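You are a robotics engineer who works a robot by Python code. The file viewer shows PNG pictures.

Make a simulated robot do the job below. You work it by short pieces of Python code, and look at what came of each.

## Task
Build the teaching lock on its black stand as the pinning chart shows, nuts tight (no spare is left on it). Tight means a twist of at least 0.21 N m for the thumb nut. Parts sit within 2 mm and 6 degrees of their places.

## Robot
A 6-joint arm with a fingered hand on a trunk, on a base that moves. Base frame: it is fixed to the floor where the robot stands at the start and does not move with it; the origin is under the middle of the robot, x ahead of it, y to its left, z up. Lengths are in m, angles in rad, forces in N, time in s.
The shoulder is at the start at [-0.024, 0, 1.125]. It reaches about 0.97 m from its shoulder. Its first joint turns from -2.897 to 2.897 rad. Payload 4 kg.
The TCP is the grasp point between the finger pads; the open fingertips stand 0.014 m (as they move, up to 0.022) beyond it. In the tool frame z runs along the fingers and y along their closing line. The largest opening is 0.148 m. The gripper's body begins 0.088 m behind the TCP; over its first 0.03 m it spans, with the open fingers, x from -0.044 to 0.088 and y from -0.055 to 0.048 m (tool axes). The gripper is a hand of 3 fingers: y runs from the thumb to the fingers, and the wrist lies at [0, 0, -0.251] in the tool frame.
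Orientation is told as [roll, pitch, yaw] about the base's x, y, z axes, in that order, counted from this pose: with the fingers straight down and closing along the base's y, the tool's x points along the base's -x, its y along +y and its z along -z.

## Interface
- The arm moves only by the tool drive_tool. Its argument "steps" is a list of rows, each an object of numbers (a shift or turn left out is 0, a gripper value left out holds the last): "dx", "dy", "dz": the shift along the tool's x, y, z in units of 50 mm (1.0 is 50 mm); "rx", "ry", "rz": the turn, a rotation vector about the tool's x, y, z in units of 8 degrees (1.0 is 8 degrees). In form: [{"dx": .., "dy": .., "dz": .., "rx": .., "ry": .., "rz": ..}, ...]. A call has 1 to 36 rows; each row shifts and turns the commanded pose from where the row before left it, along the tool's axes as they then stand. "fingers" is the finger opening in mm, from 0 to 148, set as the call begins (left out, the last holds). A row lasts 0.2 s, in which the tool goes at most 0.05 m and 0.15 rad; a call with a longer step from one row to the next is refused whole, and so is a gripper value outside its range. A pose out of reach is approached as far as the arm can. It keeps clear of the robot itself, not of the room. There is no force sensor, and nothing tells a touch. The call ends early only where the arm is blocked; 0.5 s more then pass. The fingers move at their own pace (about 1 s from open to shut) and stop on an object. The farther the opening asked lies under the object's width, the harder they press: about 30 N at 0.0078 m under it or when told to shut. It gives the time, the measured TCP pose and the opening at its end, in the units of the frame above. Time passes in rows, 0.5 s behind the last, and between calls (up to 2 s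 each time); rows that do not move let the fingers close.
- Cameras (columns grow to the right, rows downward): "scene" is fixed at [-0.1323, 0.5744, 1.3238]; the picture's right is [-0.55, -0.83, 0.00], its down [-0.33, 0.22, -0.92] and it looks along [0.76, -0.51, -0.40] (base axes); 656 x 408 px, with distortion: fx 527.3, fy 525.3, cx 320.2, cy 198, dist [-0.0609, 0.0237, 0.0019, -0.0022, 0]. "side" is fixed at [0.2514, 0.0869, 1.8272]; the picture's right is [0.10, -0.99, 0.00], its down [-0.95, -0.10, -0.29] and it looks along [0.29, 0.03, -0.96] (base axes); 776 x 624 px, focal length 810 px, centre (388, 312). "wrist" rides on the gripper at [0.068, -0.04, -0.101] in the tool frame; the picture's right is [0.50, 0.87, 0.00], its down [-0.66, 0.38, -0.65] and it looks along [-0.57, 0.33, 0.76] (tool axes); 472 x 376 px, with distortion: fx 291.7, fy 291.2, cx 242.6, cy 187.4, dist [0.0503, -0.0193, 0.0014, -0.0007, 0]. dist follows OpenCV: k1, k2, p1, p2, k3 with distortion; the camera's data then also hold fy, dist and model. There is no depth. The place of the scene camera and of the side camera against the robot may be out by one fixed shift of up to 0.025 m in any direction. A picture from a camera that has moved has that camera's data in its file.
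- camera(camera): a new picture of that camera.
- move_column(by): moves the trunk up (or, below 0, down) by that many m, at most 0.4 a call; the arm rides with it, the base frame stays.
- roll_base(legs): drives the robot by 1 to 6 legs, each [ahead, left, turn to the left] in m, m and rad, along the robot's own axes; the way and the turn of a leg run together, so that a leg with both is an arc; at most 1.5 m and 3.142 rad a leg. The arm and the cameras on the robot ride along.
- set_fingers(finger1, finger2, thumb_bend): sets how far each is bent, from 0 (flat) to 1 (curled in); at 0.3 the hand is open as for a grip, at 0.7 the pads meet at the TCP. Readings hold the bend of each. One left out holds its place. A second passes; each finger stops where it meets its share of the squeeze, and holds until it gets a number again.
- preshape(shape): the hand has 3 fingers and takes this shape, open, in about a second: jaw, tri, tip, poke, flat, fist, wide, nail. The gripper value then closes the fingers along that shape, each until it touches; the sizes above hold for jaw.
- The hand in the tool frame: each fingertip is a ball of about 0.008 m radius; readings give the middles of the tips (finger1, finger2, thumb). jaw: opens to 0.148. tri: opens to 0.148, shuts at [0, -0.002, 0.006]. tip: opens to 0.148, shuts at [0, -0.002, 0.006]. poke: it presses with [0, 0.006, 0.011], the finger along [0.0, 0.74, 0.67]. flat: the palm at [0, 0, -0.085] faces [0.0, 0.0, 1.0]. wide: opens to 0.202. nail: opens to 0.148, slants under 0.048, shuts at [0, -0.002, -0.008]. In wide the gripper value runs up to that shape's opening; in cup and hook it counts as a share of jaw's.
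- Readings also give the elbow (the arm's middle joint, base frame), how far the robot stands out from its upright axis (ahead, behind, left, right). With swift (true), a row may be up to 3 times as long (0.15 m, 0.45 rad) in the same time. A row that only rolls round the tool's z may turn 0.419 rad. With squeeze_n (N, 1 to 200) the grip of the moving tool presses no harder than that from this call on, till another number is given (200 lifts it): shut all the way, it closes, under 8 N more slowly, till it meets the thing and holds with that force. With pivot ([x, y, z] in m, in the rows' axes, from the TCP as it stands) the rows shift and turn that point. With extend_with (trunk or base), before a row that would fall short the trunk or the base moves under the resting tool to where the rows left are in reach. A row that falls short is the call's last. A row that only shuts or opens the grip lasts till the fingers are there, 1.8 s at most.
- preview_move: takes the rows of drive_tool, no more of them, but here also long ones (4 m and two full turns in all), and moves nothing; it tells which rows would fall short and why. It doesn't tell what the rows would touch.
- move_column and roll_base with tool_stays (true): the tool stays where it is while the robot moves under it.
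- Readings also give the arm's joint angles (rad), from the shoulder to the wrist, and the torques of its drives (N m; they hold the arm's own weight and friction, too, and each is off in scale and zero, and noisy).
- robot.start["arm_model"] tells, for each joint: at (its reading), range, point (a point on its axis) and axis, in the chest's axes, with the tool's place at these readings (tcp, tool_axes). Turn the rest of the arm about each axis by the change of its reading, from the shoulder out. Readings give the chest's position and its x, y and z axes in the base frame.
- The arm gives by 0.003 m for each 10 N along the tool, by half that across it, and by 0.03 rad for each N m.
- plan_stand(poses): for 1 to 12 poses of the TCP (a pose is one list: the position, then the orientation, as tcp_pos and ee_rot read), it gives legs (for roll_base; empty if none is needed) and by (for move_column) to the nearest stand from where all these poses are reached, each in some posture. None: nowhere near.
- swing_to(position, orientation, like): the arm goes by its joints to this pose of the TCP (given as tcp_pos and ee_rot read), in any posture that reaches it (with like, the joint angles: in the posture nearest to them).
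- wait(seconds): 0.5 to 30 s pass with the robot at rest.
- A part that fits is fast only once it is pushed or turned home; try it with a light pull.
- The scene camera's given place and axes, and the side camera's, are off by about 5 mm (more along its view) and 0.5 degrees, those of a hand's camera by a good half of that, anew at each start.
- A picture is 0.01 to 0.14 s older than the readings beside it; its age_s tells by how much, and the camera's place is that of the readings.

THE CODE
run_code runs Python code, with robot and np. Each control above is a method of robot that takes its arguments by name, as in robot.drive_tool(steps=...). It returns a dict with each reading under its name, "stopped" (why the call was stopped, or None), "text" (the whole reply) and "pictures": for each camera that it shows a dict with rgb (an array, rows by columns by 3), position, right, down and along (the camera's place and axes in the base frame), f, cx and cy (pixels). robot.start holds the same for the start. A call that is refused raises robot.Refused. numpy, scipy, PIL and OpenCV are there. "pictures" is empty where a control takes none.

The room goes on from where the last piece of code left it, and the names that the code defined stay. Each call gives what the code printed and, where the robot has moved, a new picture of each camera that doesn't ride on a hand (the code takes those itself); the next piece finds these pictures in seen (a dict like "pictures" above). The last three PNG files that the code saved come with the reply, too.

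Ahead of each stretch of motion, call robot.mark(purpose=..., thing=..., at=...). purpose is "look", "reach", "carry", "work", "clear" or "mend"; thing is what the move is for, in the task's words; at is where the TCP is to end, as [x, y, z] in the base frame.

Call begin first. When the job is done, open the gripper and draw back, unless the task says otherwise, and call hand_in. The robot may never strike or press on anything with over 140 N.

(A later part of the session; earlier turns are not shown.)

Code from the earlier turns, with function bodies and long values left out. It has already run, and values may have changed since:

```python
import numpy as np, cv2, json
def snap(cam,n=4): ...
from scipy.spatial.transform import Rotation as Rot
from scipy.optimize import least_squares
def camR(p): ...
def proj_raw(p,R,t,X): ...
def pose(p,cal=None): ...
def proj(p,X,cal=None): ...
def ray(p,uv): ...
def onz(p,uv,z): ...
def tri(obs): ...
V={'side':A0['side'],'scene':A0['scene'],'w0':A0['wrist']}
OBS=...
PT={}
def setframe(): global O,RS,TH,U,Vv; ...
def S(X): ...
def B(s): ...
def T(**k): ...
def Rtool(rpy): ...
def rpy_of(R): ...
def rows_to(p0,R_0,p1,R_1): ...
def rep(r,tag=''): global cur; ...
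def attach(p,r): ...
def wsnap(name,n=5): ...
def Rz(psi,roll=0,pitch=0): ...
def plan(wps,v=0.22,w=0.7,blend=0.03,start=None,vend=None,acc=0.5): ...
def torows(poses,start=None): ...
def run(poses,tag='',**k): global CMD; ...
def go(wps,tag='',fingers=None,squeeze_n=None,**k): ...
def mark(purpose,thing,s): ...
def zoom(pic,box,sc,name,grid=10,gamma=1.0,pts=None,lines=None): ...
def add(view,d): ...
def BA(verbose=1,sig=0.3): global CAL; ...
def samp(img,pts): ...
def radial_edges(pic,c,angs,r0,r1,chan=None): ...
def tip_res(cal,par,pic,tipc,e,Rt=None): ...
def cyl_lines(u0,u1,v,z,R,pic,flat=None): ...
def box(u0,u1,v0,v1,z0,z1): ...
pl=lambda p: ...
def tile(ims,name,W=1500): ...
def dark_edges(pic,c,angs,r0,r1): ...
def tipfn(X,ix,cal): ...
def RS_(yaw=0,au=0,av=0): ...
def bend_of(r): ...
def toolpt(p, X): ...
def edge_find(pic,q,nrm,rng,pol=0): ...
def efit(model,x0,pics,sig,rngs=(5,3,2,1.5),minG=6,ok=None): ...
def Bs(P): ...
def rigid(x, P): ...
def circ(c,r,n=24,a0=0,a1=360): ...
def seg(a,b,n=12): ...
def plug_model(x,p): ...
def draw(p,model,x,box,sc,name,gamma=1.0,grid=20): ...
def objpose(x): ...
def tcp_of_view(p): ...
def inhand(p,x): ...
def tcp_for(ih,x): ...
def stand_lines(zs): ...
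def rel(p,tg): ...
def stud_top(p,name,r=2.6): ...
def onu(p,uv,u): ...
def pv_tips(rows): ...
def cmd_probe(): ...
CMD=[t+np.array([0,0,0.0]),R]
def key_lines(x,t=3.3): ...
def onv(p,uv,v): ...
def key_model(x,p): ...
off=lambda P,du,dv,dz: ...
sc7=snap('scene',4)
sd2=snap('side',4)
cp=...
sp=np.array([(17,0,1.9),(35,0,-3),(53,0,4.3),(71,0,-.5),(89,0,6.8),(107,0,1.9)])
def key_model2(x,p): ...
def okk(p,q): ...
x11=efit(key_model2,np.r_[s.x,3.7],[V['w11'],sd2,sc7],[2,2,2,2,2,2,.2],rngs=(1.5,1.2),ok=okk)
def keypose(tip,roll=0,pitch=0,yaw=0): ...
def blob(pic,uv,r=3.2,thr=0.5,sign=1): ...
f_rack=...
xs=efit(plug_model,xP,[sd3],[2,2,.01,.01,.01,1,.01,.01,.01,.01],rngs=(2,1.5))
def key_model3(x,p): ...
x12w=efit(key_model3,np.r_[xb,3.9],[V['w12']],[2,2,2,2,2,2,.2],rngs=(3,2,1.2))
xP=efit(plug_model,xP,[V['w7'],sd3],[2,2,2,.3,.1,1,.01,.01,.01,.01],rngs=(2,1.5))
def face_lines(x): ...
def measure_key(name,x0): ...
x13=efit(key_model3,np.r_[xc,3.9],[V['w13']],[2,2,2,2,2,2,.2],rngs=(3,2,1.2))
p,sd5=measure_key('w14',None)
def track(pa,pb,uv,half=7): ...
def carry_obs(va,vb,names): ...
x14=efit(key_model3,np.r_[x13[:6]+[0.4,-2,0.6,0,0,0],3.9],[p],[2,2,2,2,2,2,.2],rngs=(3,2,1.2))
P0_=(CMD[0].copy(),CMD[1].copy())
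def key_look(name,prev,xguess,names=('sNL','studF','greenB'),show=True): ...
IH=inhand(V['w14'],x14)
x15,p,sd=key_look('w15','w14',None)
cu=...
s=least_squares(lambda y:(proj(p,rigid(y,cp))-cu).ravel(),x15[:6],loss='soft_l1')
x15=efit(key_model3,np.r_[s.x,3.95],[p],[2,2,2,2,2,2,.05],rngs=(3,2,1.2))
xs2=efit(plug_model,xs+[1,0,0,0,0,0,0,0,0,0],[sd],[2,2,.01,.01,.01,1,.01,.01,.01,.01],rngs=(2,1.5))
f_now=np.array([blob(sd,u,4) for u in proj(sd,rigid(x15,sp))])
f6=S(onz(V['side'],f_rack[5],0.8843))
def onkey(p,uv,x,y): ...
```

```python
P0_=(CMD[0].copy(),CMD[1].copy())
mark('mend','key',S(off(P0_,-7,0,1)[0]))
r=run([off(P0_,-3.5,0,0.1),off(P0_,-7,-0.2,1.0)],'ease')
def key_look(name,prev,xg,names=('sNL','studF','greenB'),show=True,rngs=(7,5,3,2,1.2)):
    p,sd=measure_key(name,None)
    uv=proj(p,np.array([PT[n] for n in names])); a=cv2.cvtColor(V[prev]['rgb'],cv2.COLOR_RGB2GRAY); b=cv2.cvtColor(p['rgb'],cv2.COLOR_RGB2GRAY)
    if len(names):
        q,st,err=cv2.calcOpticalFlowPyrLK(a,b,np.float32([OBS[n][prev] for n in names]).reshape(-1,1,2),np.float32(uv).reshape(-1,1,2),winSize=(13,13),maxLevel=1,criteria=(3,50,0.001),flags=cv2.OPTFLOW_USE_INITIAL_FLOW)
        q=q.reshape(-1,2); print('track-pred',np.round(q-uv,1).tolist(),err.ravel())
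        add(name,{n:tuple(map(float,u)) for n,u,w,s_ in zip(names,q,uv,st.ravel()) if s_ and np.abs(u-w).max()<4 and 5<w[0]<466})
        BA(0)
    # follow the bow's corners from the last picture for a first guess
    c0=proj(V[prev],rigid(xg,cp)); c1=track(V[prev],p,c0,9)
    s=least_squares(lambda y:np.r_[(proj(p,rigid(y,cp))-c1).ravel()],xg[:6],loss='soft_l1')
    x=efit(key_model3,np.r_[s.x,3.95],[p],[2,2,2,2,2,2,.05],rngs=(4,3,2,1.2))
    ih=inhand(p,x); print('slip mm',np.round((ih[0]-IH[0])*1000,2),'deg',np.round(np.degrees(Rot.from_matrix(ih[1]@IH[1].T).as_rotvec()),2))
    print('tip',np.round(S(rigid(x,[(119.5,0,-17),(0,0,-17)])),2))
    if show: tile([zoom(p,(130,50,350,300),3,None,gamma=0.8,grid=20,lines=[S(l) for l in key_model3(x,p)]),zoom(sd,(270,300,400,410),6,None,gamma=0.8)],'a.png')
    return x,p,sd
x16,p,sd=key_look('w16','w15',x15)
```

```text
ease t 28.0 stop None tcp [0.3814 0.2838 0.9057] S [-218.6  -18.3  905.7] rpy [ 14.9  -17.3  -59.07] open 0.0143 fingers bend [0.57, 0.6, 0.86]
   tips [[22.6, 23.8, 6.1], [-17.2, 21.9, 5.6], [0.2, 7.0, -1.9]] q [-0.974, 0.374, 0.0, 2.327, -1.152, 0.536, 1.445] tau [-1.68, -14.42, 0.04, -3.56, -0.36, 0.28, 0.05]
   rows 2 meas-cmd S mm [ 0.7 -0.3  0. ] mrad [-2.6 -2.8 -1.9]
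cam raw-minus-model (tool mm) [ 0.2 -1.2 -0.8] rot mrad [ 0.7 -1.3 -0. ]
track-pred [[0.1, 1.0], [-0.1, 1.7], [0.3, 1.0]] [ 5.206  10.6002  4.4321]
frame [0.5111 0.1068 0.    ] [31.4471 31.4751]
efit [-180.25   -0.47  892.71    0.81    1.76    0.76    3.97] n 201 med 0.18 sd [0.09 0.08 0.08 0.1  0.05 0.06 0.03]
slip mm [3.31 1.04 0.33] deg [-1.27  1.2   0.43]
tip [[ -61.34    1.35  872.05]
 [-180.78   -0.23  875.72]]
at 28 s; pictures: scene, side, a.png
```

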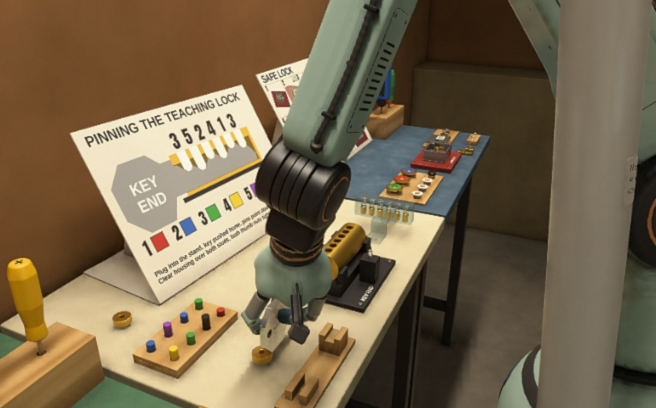

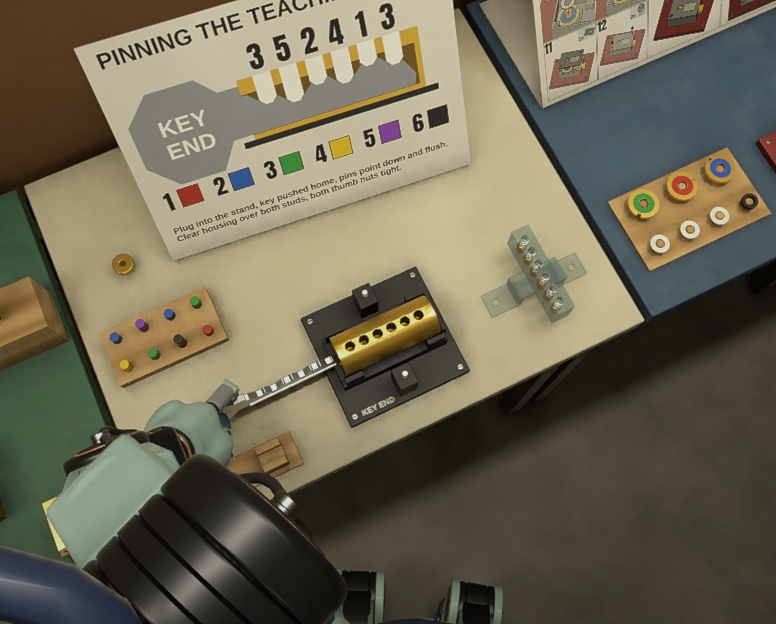

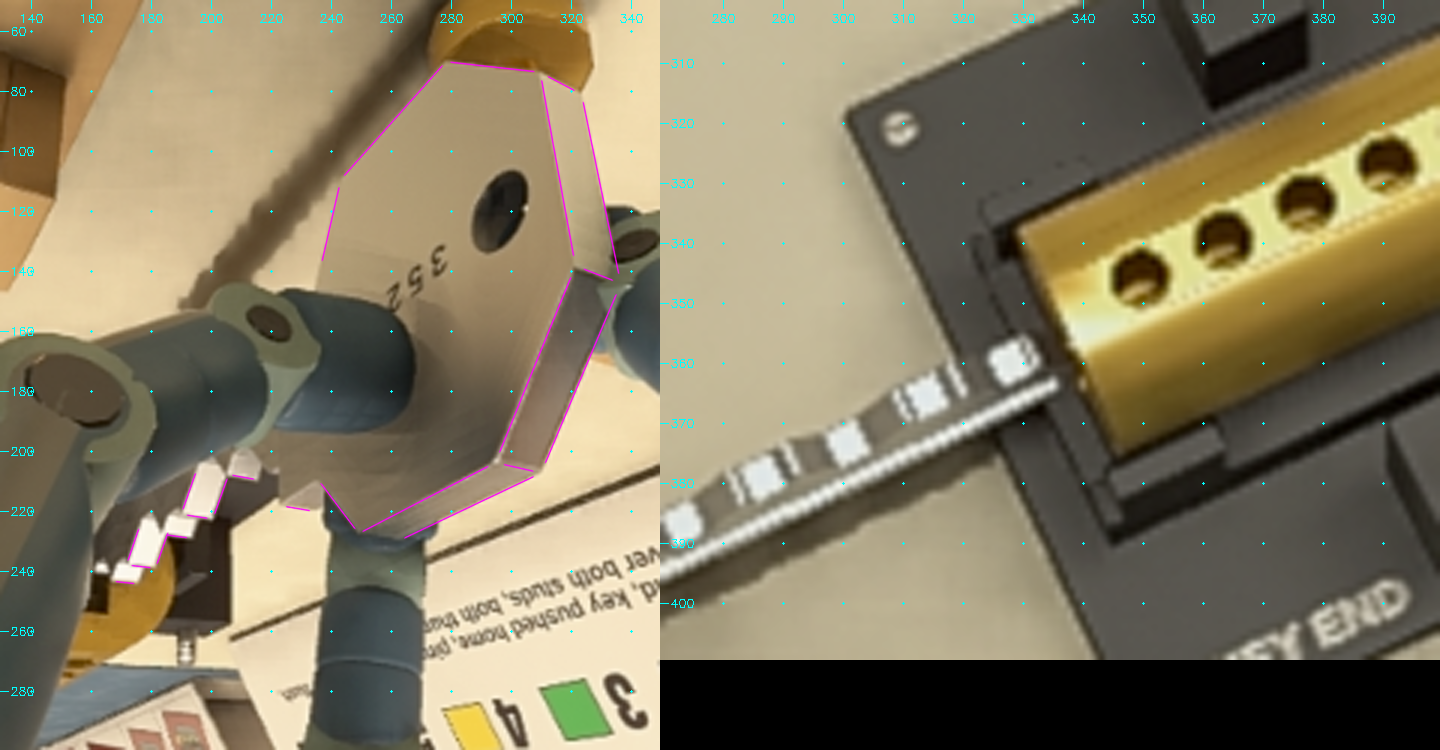

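```python
IH=inhand(V['w16'],x16)
xc=keypose((-61.8,0.15,874.4),0,0.5,0.1)
r=go([rel(V['w16'],tcp_for(IH,xc))],'level',v=0.01,w=0.04,acc=0.05)
x17,p,sd=key_look('w17','w16',x16)
def side_flats(sd,x,idx=range(6)):
    q=sp[list(idx)]; f=np.array([blob(sd,u,4) for u in proj(sd,rigid(x,q))])
    print('side flats',np.round([S(onz(sd,u,S(rigid(x,[w]))[0,2]/1000)) for u,w in zip(f,q)],1).tolist())
side_flats(sd,x17)
tile([zoom(p,(145,200,225,285),9,None,gamma=0.8,lines=[S(l) for l in key_model3(x17,p)]),zoom(sd,(318,345,352,378),20,None,gamma=0.7,grid=5)],'a.png')
```

```text
level t 29.3 stop None tcp [0.3831 0.2872 0.9049] S [-220.6  -15.   904.9] rpy [ 14.27 -18.62 -59.36] open 0.0141 fingers bend [0.57, 0.6, 0.86]
   tips [[21.9, 22.8, 6.6], [-17.2, 21.9, 5.6], [0.2, 7.0, -1.9]] q [-0.984, 0.391, 0.0, 2.3, -1.115, 0.567, 1.419] tau [-1.53, -14.16, 0.27, -3.81, -0.24, 0.43, -0.04]
   rows 5 meas-cmd S mm [0.  2.  0.1] mrad [ 0.6 -3.6  0.9]
cam raw-minus-model (tool mm) [ 0.  -1.8 -1.2] rot mrad [4.6 0.7 1.4]
track-pred [[0.2, 1.6], [0.5, 1.4], [-0.5, 1.1]] [ 9.0555 21.0137  4.8789]
frame [0.511  0.1068 0.    ] [31.4404 31.4711]
efit [-182.18    2.23  892.4     0.4     0.76    0.36    3.97] n 203 med 0.19 sd [0.09 0.08 0.07 0.1  0.05 0.05 0.03]
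slip mm [0.03 0.02 0.23] deg [-0.17  0.32 -0.02]
tip [[ -62.92    3.1   873.81]
 [-182.41    2.34  875.41]]
side flats [[-166.3, 1.5, 894.1], [-148.5, 1.9, 888.9], [-130.4, 2.1, 896.0], [-112.5, 2.4, 891.0], [-94.5, 2.3, 898.0], [-76.5, 2.6, 892.9]]
at 29 s; pictures: scene, side, a.png
```

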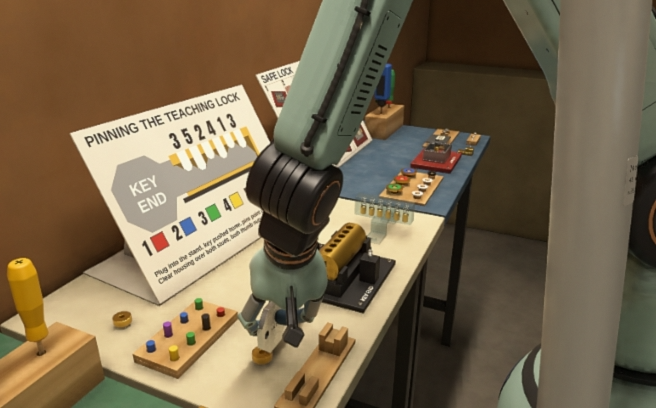

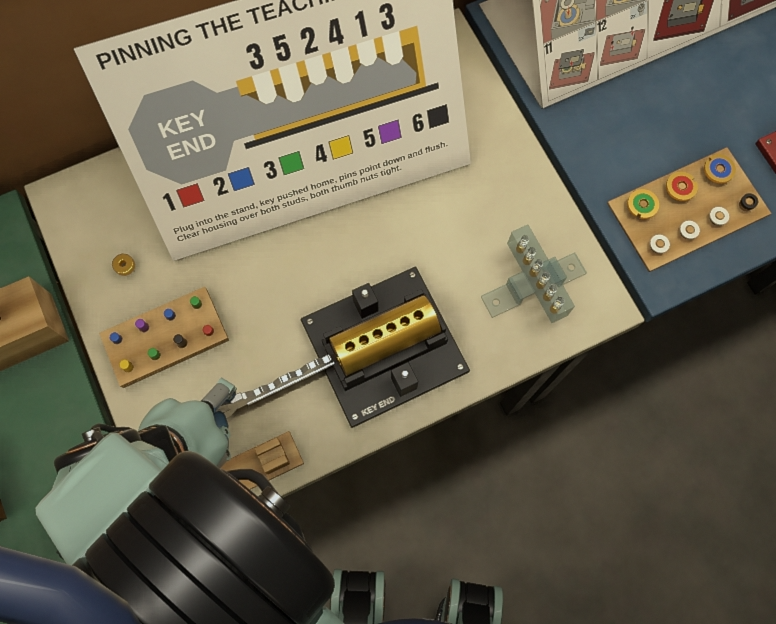

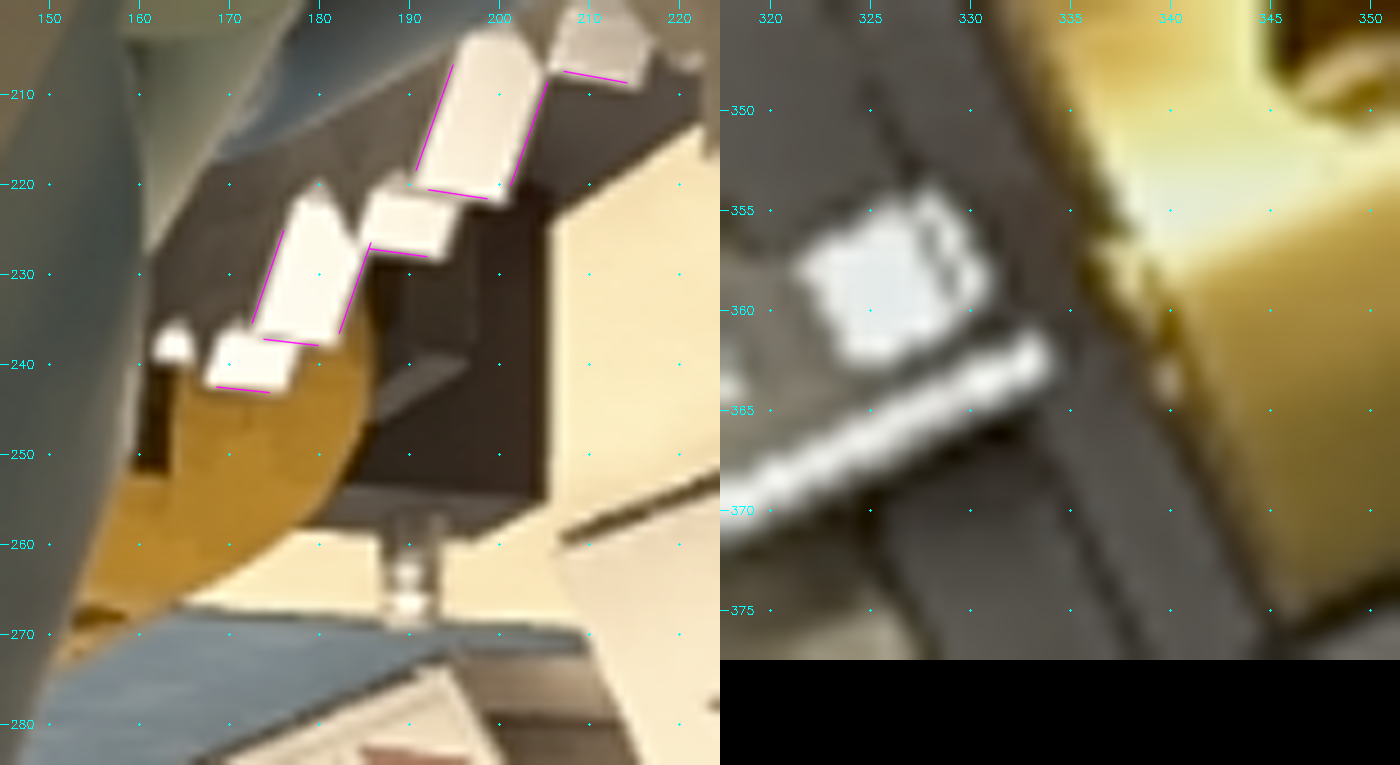

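```python
P0_=(CMD[0].copy(),CMD[1].copy())
r=run([off(P0_,-2.5,-1.5,0.5),off(P0_,-3.5,-2.7,0.7),off(P0_,-2,-2.7,0.7),off(P0_,-0.5,-2.7,0.7)],'line up')
IH=inhand(V['w17'],x17)
x18,p,sd=key_look('w18','w17',x17); side_flats(sd,x18)
tile([zoom(p,(145,200,225,285),9,None,gamma=0.8,lines=[S(l) for l in key_model3(x18,p)]),zoom(sd,(318,345,352,378),20,None,gamma=0.7,grid=5)],'a.png')
```

```text
line up t 30.4 stop None tcp [0.3807 0.2838 0.9049] S [-219.   -18.8  904.9] rpy [ 14.32 -18.39 -59.36] open 0.0145 fingers bend [0.57, 0.6, 0.87]
   tips [[21.9, 22.8, 6.6], [-18.0, 22.4, 6.3], [0.5, 5.3, -2.9]] q [-0.988, 0.386, 0.0, 2.311, -1.121, 0.565, 1.428] tau [-1.52, -14.45, 0.06, -4.02, -0.28, 0.43, -0.03]
   rows 4 meas-cmd S mm [ 2.2  0.8 -0.6] mrad [1.6 0.4 1.2]
cam raw-minus-model (tool mm) [ 0.6 -0.8 -2.2] rot mrad [-0.9 -0.8 -2.9]
track-pred [[0.4, 0.6], [-0.3, 0.3], [24.9, 0.9]] [ 4.0518 15.1875  4.8789]
frame [0.511  0.1068 0.    ] [31.4345 31.4692]
efit [-180.57   -1.6   892.67    0.45    1.      0.48    3.97] n 201 med 0.18 sd [0.09 0.08 0.07 0.1  0.05 0.06 0.03]
slip mm [-0.01 -0.04  0.06] deg [-0.03  0.12  0.02]
tip [[ -61.39   -0.47  873.59]
 [-180.87   -1.47  875.67]]
side flats [[-166.1, -2.2, 894.3], [-148.3, -2.0, 889.1], [-130.2, -1.7, 896.0], [-112.4, -1.4, 890.9], [-94.3, -1.4, 897.9], [-76.1, -1.2, 892.7]]
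at 30 s; pictures: scene, side, a.png
```

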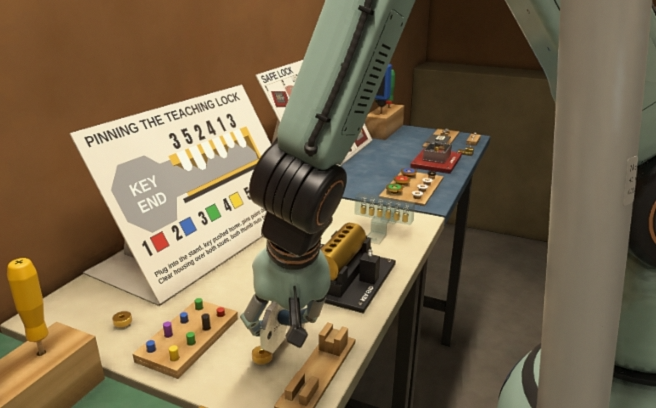

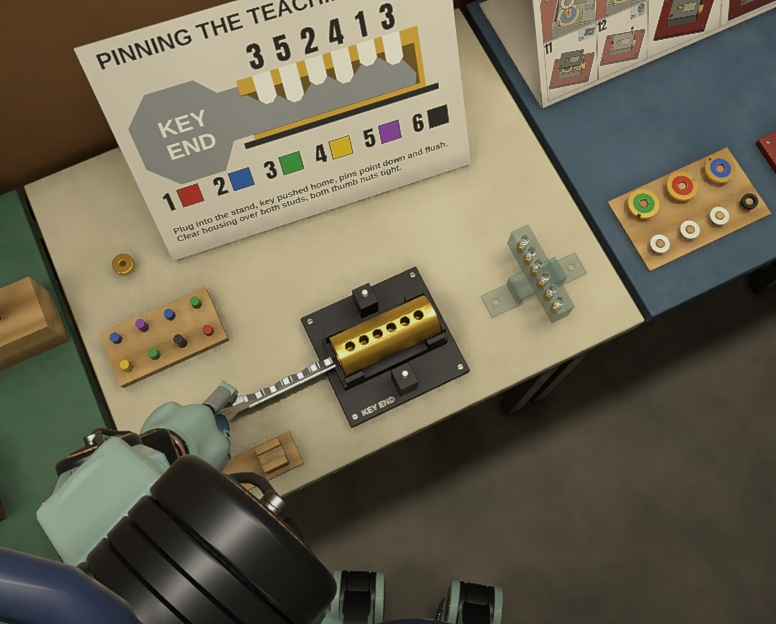

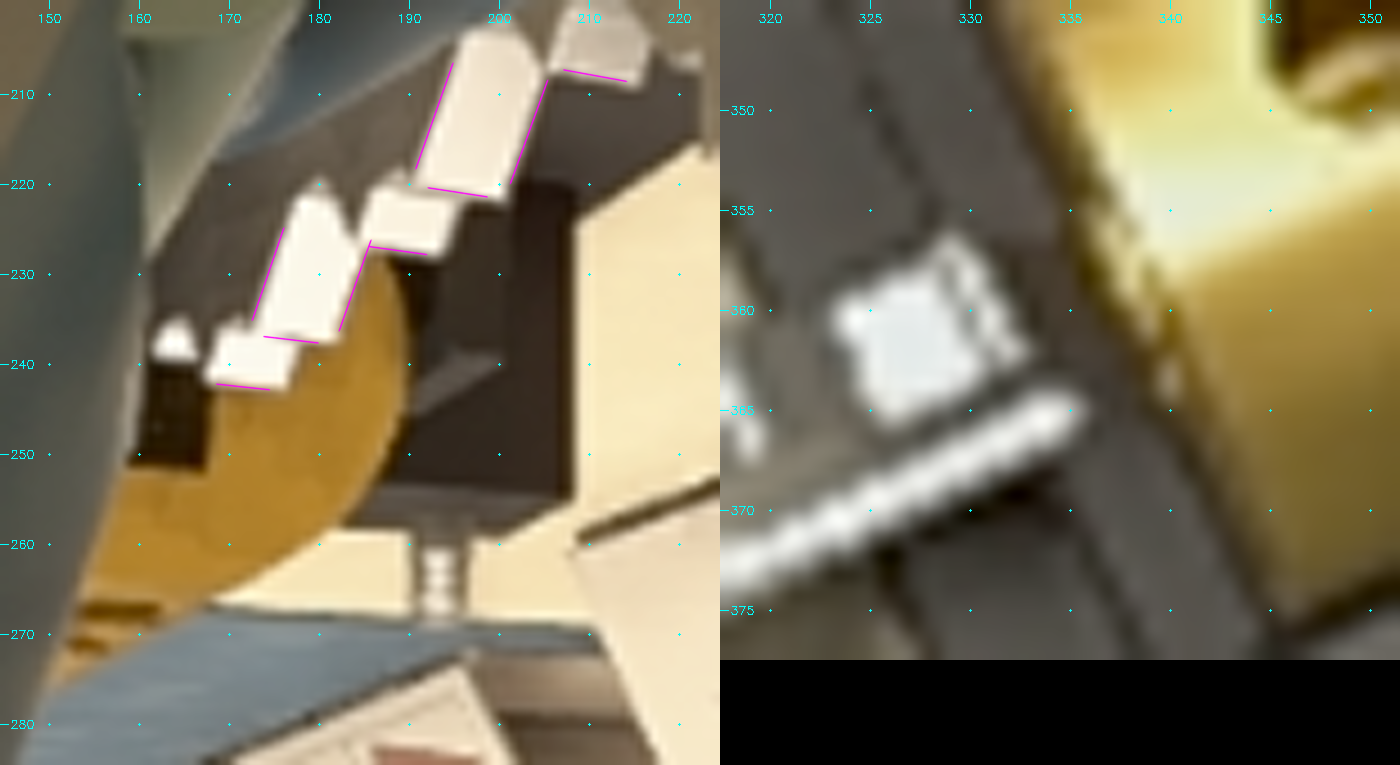

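```python
def kw_corner(p,uv,u):
    # refine the keyway's top edge and far wall near its upper corner
    q=np.c_[np.full(10,uv[0]),uv[1]-np.linspace(2,9,10)]+np.c_[np.linspace(2,9,10)*0.04,np.zeros(10)]
    o,g=edge_find(p,q,np.tile([1.,0],(10,1)),2); a=onu(p,q+o[:,None]*[1,0],u)
    q=np.c_[uv[0]-np.linspace(1.5,3.5,5),np.full(5,uv[1])]
    o,g=edge_find(p,q,np.tile([0,1.],(5,1)),2); b=onu(p,q+o[:,None]*[0,1],u)
    return a[:,1].mean(),b[:,2].mean()
for n,uv,u,x in [('w12',(160.3,259.4),-63.4,x12w),('w13',(159.5,259),-63.4,x13),('w14',(162.4,257.4),-63.4,x14),('w15',(165,254),-62.1,x15),('w16',(165.3,254),-62.1,x16),('w17',(163.3,252.3),-62.1,x17),('w18',(167.2,252),-62.1,x18)]:
    vw,zt=kw_corner(V[n],uv,u); tp=S(rigid(x,[(119.5,0,-17)]))[0]
    print(n,'wall',round(vw,2),'top',round(zt,2),'tip-wall',round(vw-tp[1],2),'top-tip',round(zt-tp[2],2),'u',round(tp[0],1))
```

```text
w12 wall 4.48 top 903.69 tip-wall 4.47 top-tip 30.08 u -68.5
w13 wall 3.83 top 903.85 tip-wall 1.72 top-tip 30.86 u -66.3
w14 wall 4.54 top 903.24 tip-wall 4.45 top-tip 29.19 u -66.4
w15 wall 4.43 top 903.46 tip-wall 3.6 top-tip 31.56 u -59.8
w16 wall 4.11 top 903.31 tip-wall 2.76 top-tip 31.26 u -61.3
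w17 wall 4.2 top 903.72 tip-wall 1.11 top-tip 29.91 u -62.9
w18 wall 4.06 top 903.45 tip-wall 4.53 top-tip 29.86 u -61.4
at 30 s; pictures: none, as the robot has not moved
```

```python
P0_=(CMD[0].copy(),CMD[1].copy())
mark('work','key',S(off(P0_,120,1,-2)[0]))
r=run([off(P0_,0.3,0.1,0.8),off(P0_,1.2,0.15,1.0),off(P0_,3,0.15,1.0),off(P0_,5.5,0.15,1.0),off(P0_,8,0.15,0.9),off(P0_,10.5,0.15,0.8)],'key in')
x19,p,sd=key_look('w19','w18',x18,names=('sNL','studF')); side_flats(sd,x19,range(5))
tile([zoom(p,(145,200,225,285),9,None,gamma=0.8,lines=[S(l) for l in key_model3(x19,p)]),zoom(sd,(318,345,352,378),20,None,gamma=0.7,grid=5)],'a.png')
```

```text
key in t 31.9 stop None tcp [0.3843 0.2759 0.9057] S [-210.4  -19.9  905.7] rpy [ 14.32 -18.39 -59.36] open 0.0144 fingers bend [0.57, 0.6, 0.87]
   tips [[21.9, 22.8, 6.6], [-18.0, 22.4, 6.3], [0.5, 5.3, -2.9]] q [-0.963, 0.375, 0.0, 2.321, -1.136, 0.555, 1.421] tau [-1.83, -14.69, 0.23, -3.81, -0.29, 0.41, -0.03]
   rows 6 meas-cmd S mm [ 0.3 -0.4 -0.6] mrad [1.6 0.4 1.2]
cam raw-minus-model (tool mm) [ 0.7 -0.3 -1.5] rot mrad [ 0.5 -0.5 -1.4]
track-pred [[-1.9, 0.1], [-1.6, 1.2]] [ 9.4295 15.4074]
frame [0.511  0.1068 0.    ] [31.4431 31.4783]
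efit [-171.63   -1.28  892.93    0.47    1.25    0.67    3.98] n 202 med 0.18 sd [0.09 0.08 0.08 0.1  0.05 0.06 0.03]
slip mm [ 0.04 -0.04  0.28] deg [-0.12  0.33  0.  ]
tip [[ -52.54    0.25  873.33]
 [-172.     -1.14  875.94]]
side flats [[-156.6, -1.4, 894.5], [-138.7, -1.2, 889.2], [-120.6, -1.0, 896.1], [-102.8, -0.6, 890.9], [-84.9, -0.6, 897.8]]
at 32 s; pictures: scene, side, a.png
```

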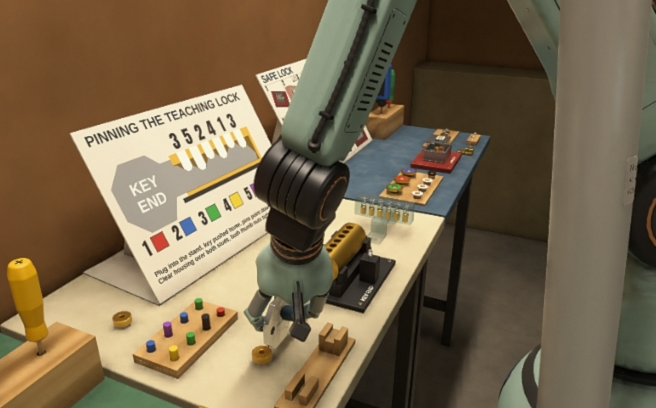

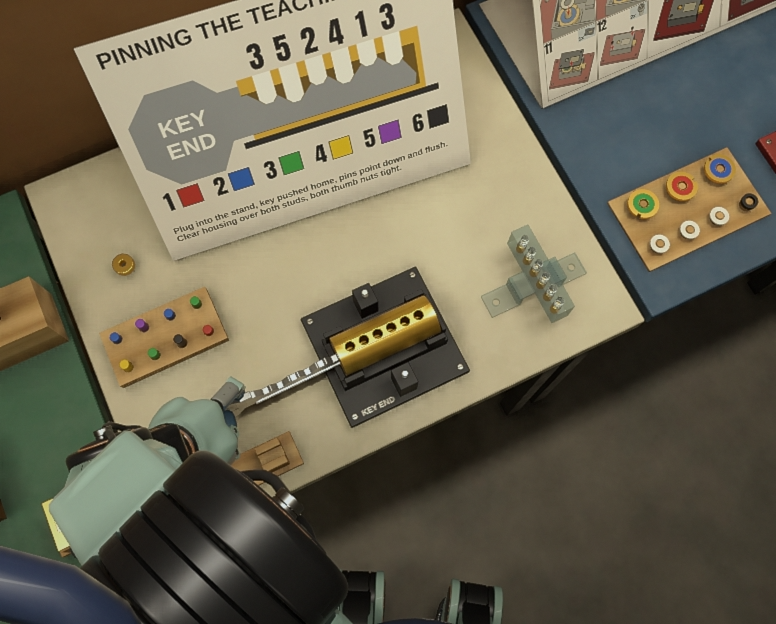

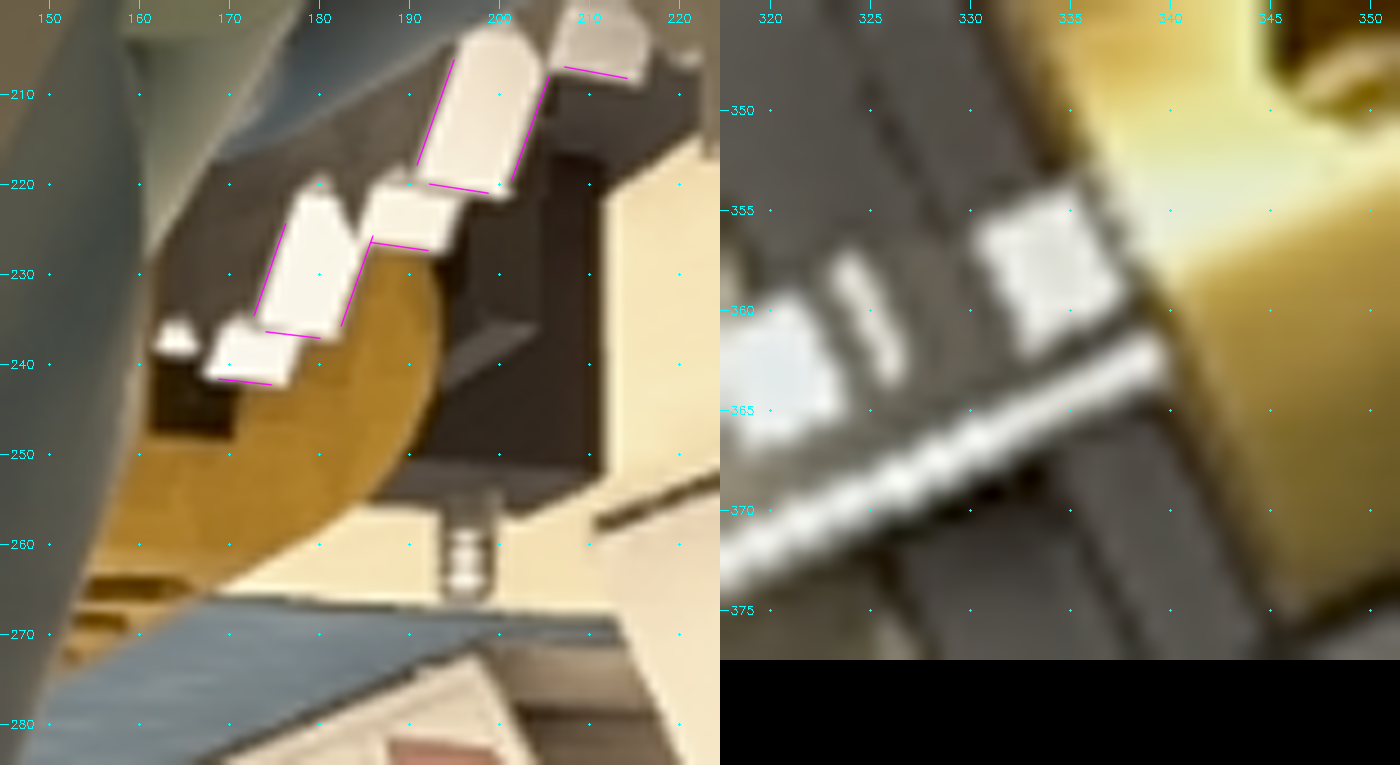

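```python
IH=inhand(V['w19'],x19)
w1_=rel(V['w19'],tcp_for(IH,(-157,-0.1,890.9,0.1,0.15,0.0))); w2_=rel(V['w19'],tcp_for(IH,(-70.3,-0.2,890.5,0,0,-0.1)))
ps=plan([w1_,w2_],v=0.035,w=0.05,acc=0.06,blend=0.004); print(len(ps))
r=run(ps,'key slide')
p=wsnap('w20'); sd=snap('side',3); scx=snap('scene',3)
tile([zoom(p,(60,0,420,376),2,None,gamma=0.8,grid=20),zoom(scx,(250,215,400,330),5,None,gamma=0.8)],'a.png')
zoom(sd,(290,280,470,420),6,'b.png',gamma=0.8)
```

```text
18
key slide t 36.0 stop None tcp [0.4395 0.1922 0.9026] S [-110.1  -16.4  902.6] rpy [ 13.69 -19.48 -59.93] open 0.0144 fingers bend [0.57, 0.6, 0.87]
   tips [[21.9, 22.8, 6.6], [-18.0, 22.4, 6.3], [0.6, 6.3, -2.1]] q [-0.691, 0.333, 0.0, 2.388, -1.33, 0.464, 1.372] tau [-0.94, -13.17, 0.15, -3.93, -0.23, 0.41, 0.01]
   rows 18 meas-cmd S mm [-0.3  1.3 -0.5] mrad [-1.1  3.4  1. ]
cam raw-minus-model (tool mm) [-0.1 -1.9 -1.1] rot mrad [ 2.4 -1.9 -0.1]
at 36 s; pictures: scene, side, a.png, b.png
```

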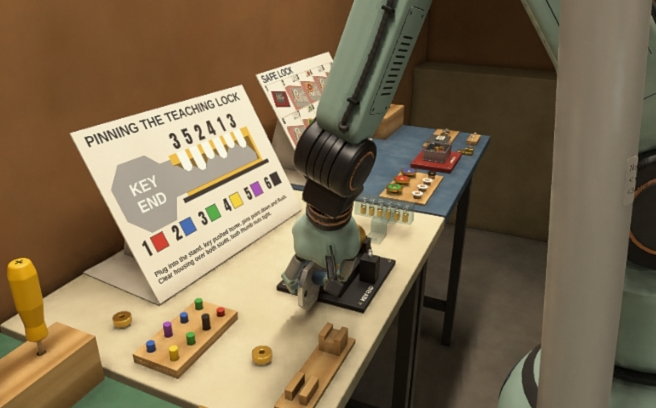

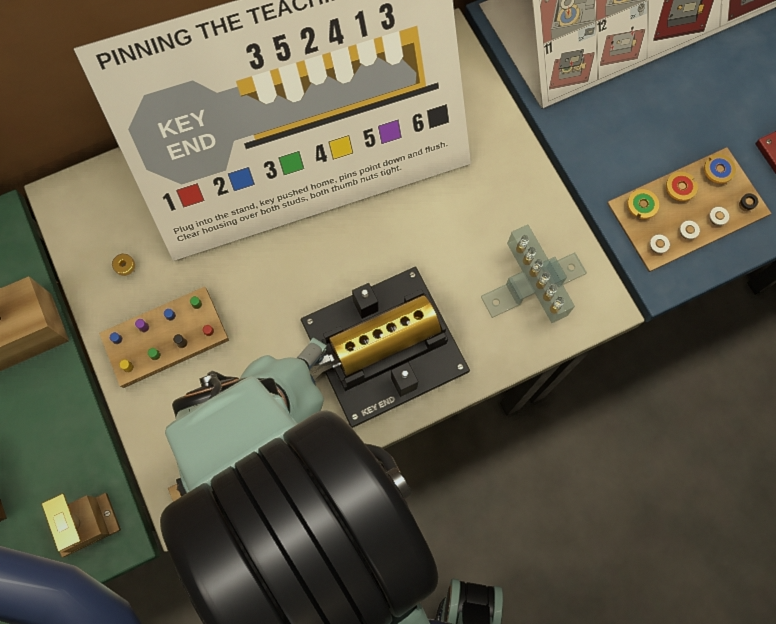

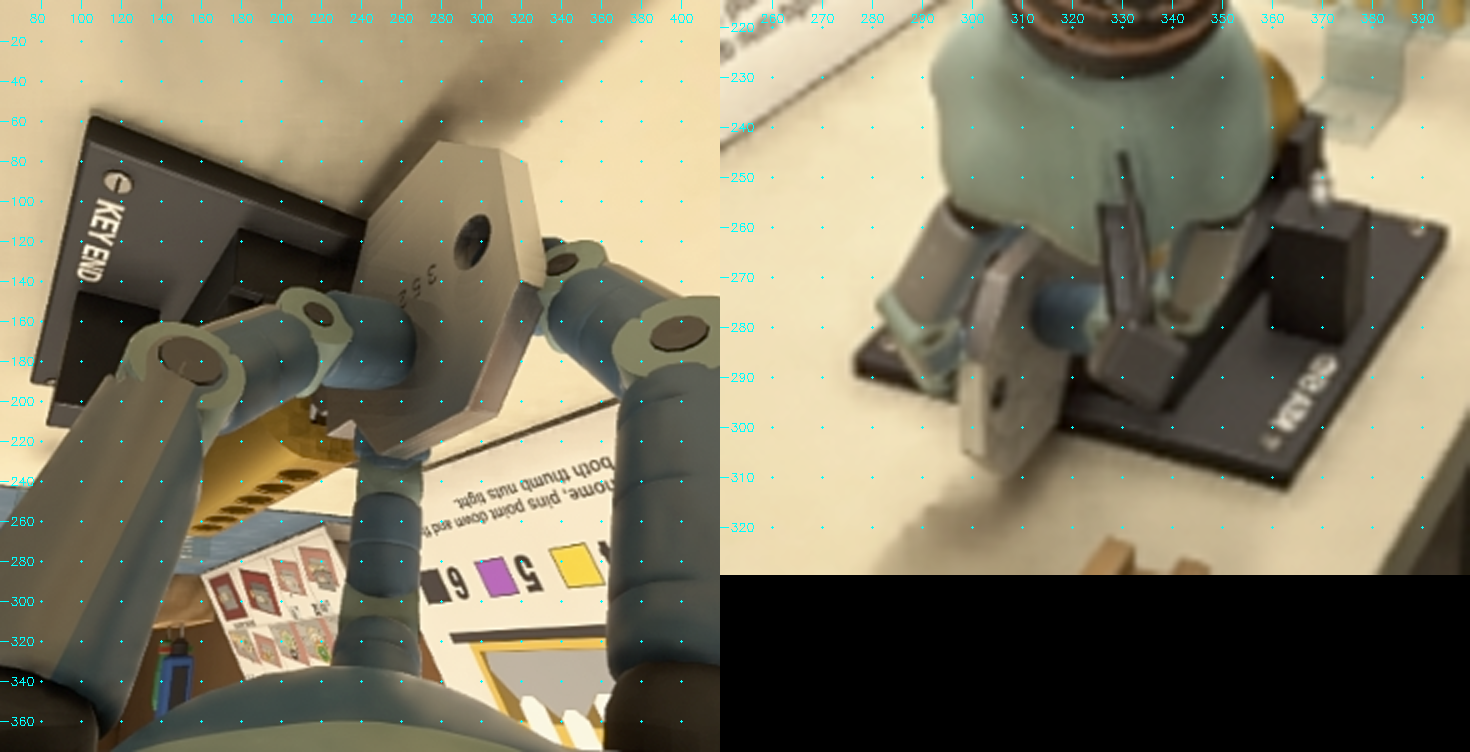

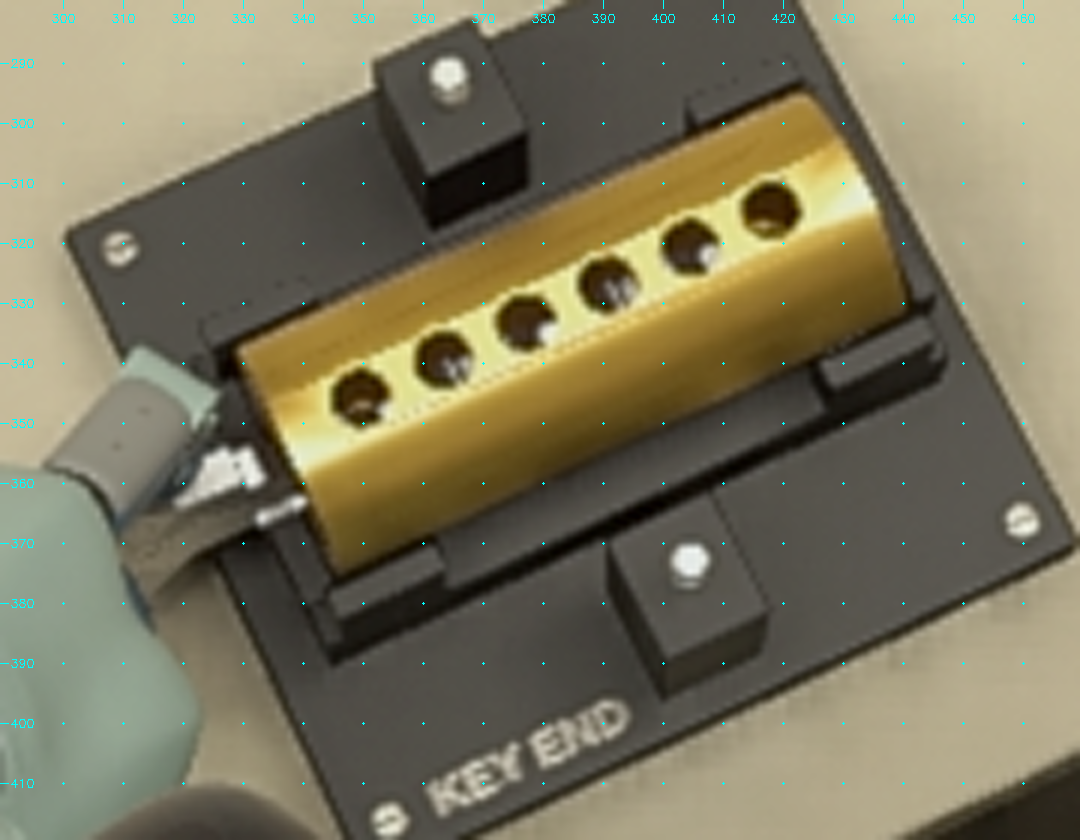

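```python
P0_=(CMD[0].copy(),CMD[1].copy())
r=run([off(P0_,3,0,-0.1),off(P0_,6.5,0,-0.2),off(P0_,9.5,0,-0.3),off(P0_,12,0,-0.3),off(P0_,14,0,-0.3)],'key home')
p=wsnap('w21'); sd=snap('side',3)
tile([zoom(p,(140,150,300,290),5,None,gamma=0.8,grid=20),zoom(sd,(305,325,375,385),10,None,gamma=0.8)],'a.png')
```

```text
key home t 37.3 stop None tcp [0.444  0.1827 0.902 ] S [-99.7 -17.5 902. ] rpy [ 13.52 -19.42 -59.82] open 0.0147 fingers bend [0.57, 0.6, 0.87]
   tips [[22.1, 24.0, 6.8], [-18.0, 22.4, 6.3], [0.6, 6.3, -2.1]] q [-0.654, 0.33, 0.0, 2.393, -1.361, 0.445, 1.368] tau [2.85, -14.18, 0.36, -2.9, -0.31, 2.55, 0.08]
   rows 5 meas-cmd S mm [-3.9  0.2 -0.8] mrad [-3.9  4.5  2. ]
cam raw-minus-model (tool mm) [-0.4 -0.7 -0.3] rot mrad [0.1 0.5 2.3]
at 37 s; pictures: scene, side, a.png
```

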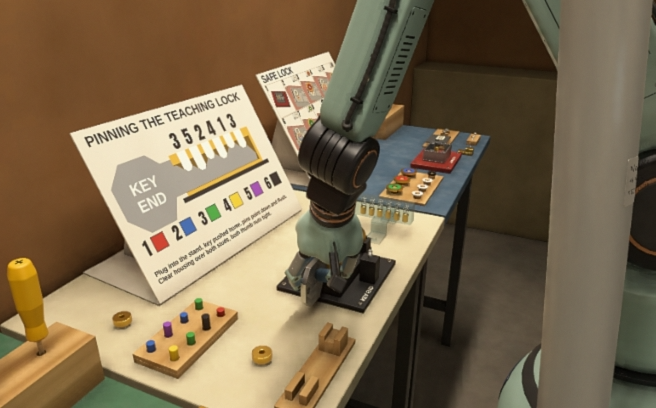

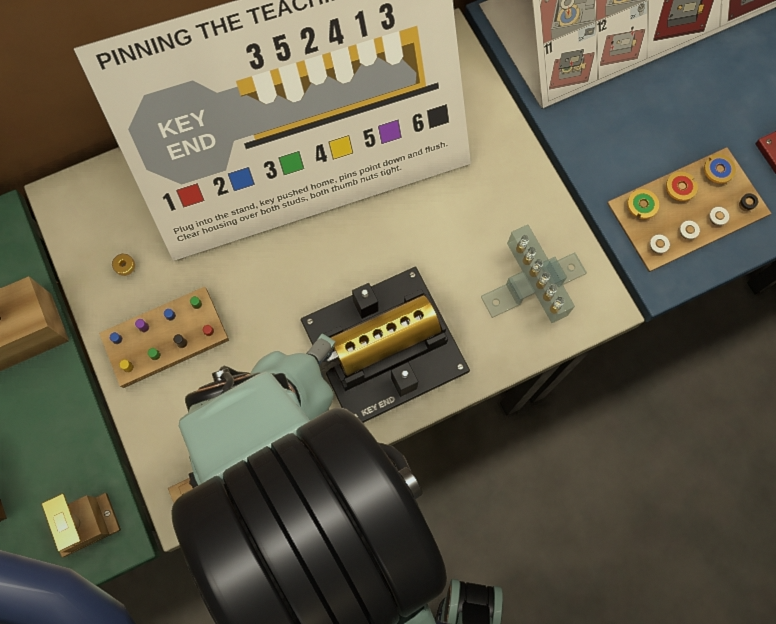

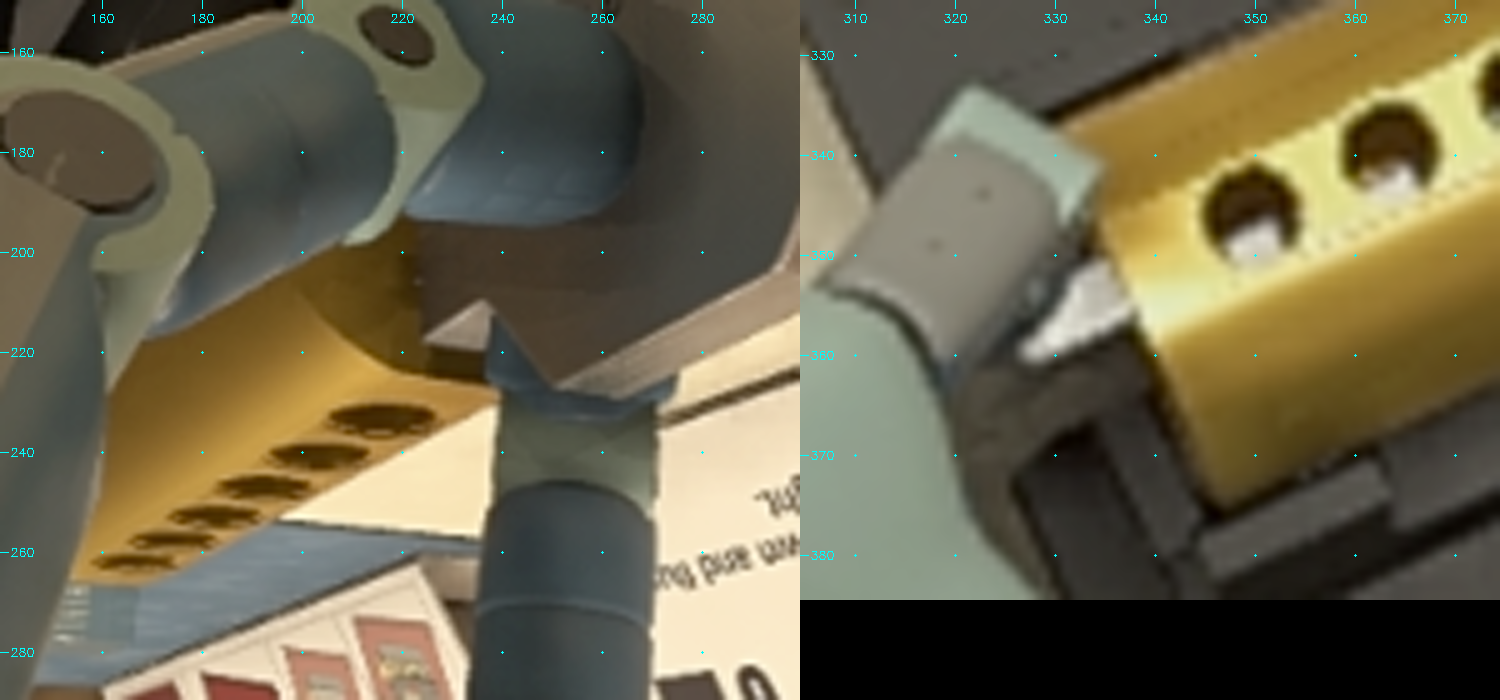

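```python
P0_=(CMD[0].copy(),CMD[1].copy())
rel1=[off(P0_,-3,7,0.5),off(P0_,-4,13,1.5),off(P0_,-7,15,4)]
gB=S(PT['greenB'])
ps=rel1+plan([off(P0_,-22,16,58),(B((gB[0],gB[1],935)),RS_()),(B((gB[0],gB[1],892)),RS_())],start=rel1[-1],v=0.18,acc=0.35,blend=[0.022,0.025])
print(robot.preview_move(steps=torows(ps))['text'])
mark('clear','key',S(off(P0_,-22,16,58)[0]))
r=run(ps,'hover green',fingers=44)
p=wsnap('w22'); sd6=snap('side',4); sc9=snap('scene',4)
pins=['blueA','purple','blueB','greenA','yellow','greenB','black','red']
zoom(p,(0,0,472,376),3,'a.png',grid=20,pts=proj(p,np.array([PT[n] for n in pins+['nutN','nutF']])))
xP2=efit(plug_model,xs2,[sd6],[2,2,.01,.01,.01,1,.01,.01,.01,.01],rngs=(2,1.5))
tile([zoom(sd6,(270,280,450,420),5,None,gamma=0.8),zoom(sc9,(270,210,400,320),5,None,gamma=0.8)],'b.png',1600)
```

```text
every row is in reach
fingertips at the last pose, as now bent (base frame): [[0.475, 0.421, 0.885], [0.494, 0.386, 0.885], [0.472, 0.394, 0.893]]
hover green t 40.4 stop None tcp [0.4664 0.3919 0.8912] S [-266.4  110.8  891.2] rpy [ -0.06   0.17 -58.61] open 0.0433 jaw bend [0.58, 0.58, 0.58]
   tips [[26.3, 14.7, 5.8], [-26.2, 14.8, 6.0], [-0.2, -30.1, 6.0]] q [-0.78, 0.635, 0.0, 1.702, -0.136, 0.717, 0.33] tau [-2.31, -19.76, -0.21, -5.28, -0.11, -0.04, 0.07]
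   rows 14 meas-cmd S mm [-1.6  1.4 -0.8] mrad [-1.   3.  -1.3]
cam raw-minus-model (tool mm) [ 0.6 -2.2 -1.2] rot mrad [ 2.8  1.5 -2.6]
efit [  0.72   0.24 889.87  -0.19   0.21  -0.65  24.86  23.31   5.95  62.46] n 217 med 0.19 sd [0.07 0.07 0.01 0.01 0.01 0.11 0.01 0.01 0.01 0.01]
at 40 s; pictures: scene, side, a.png, b.png
```

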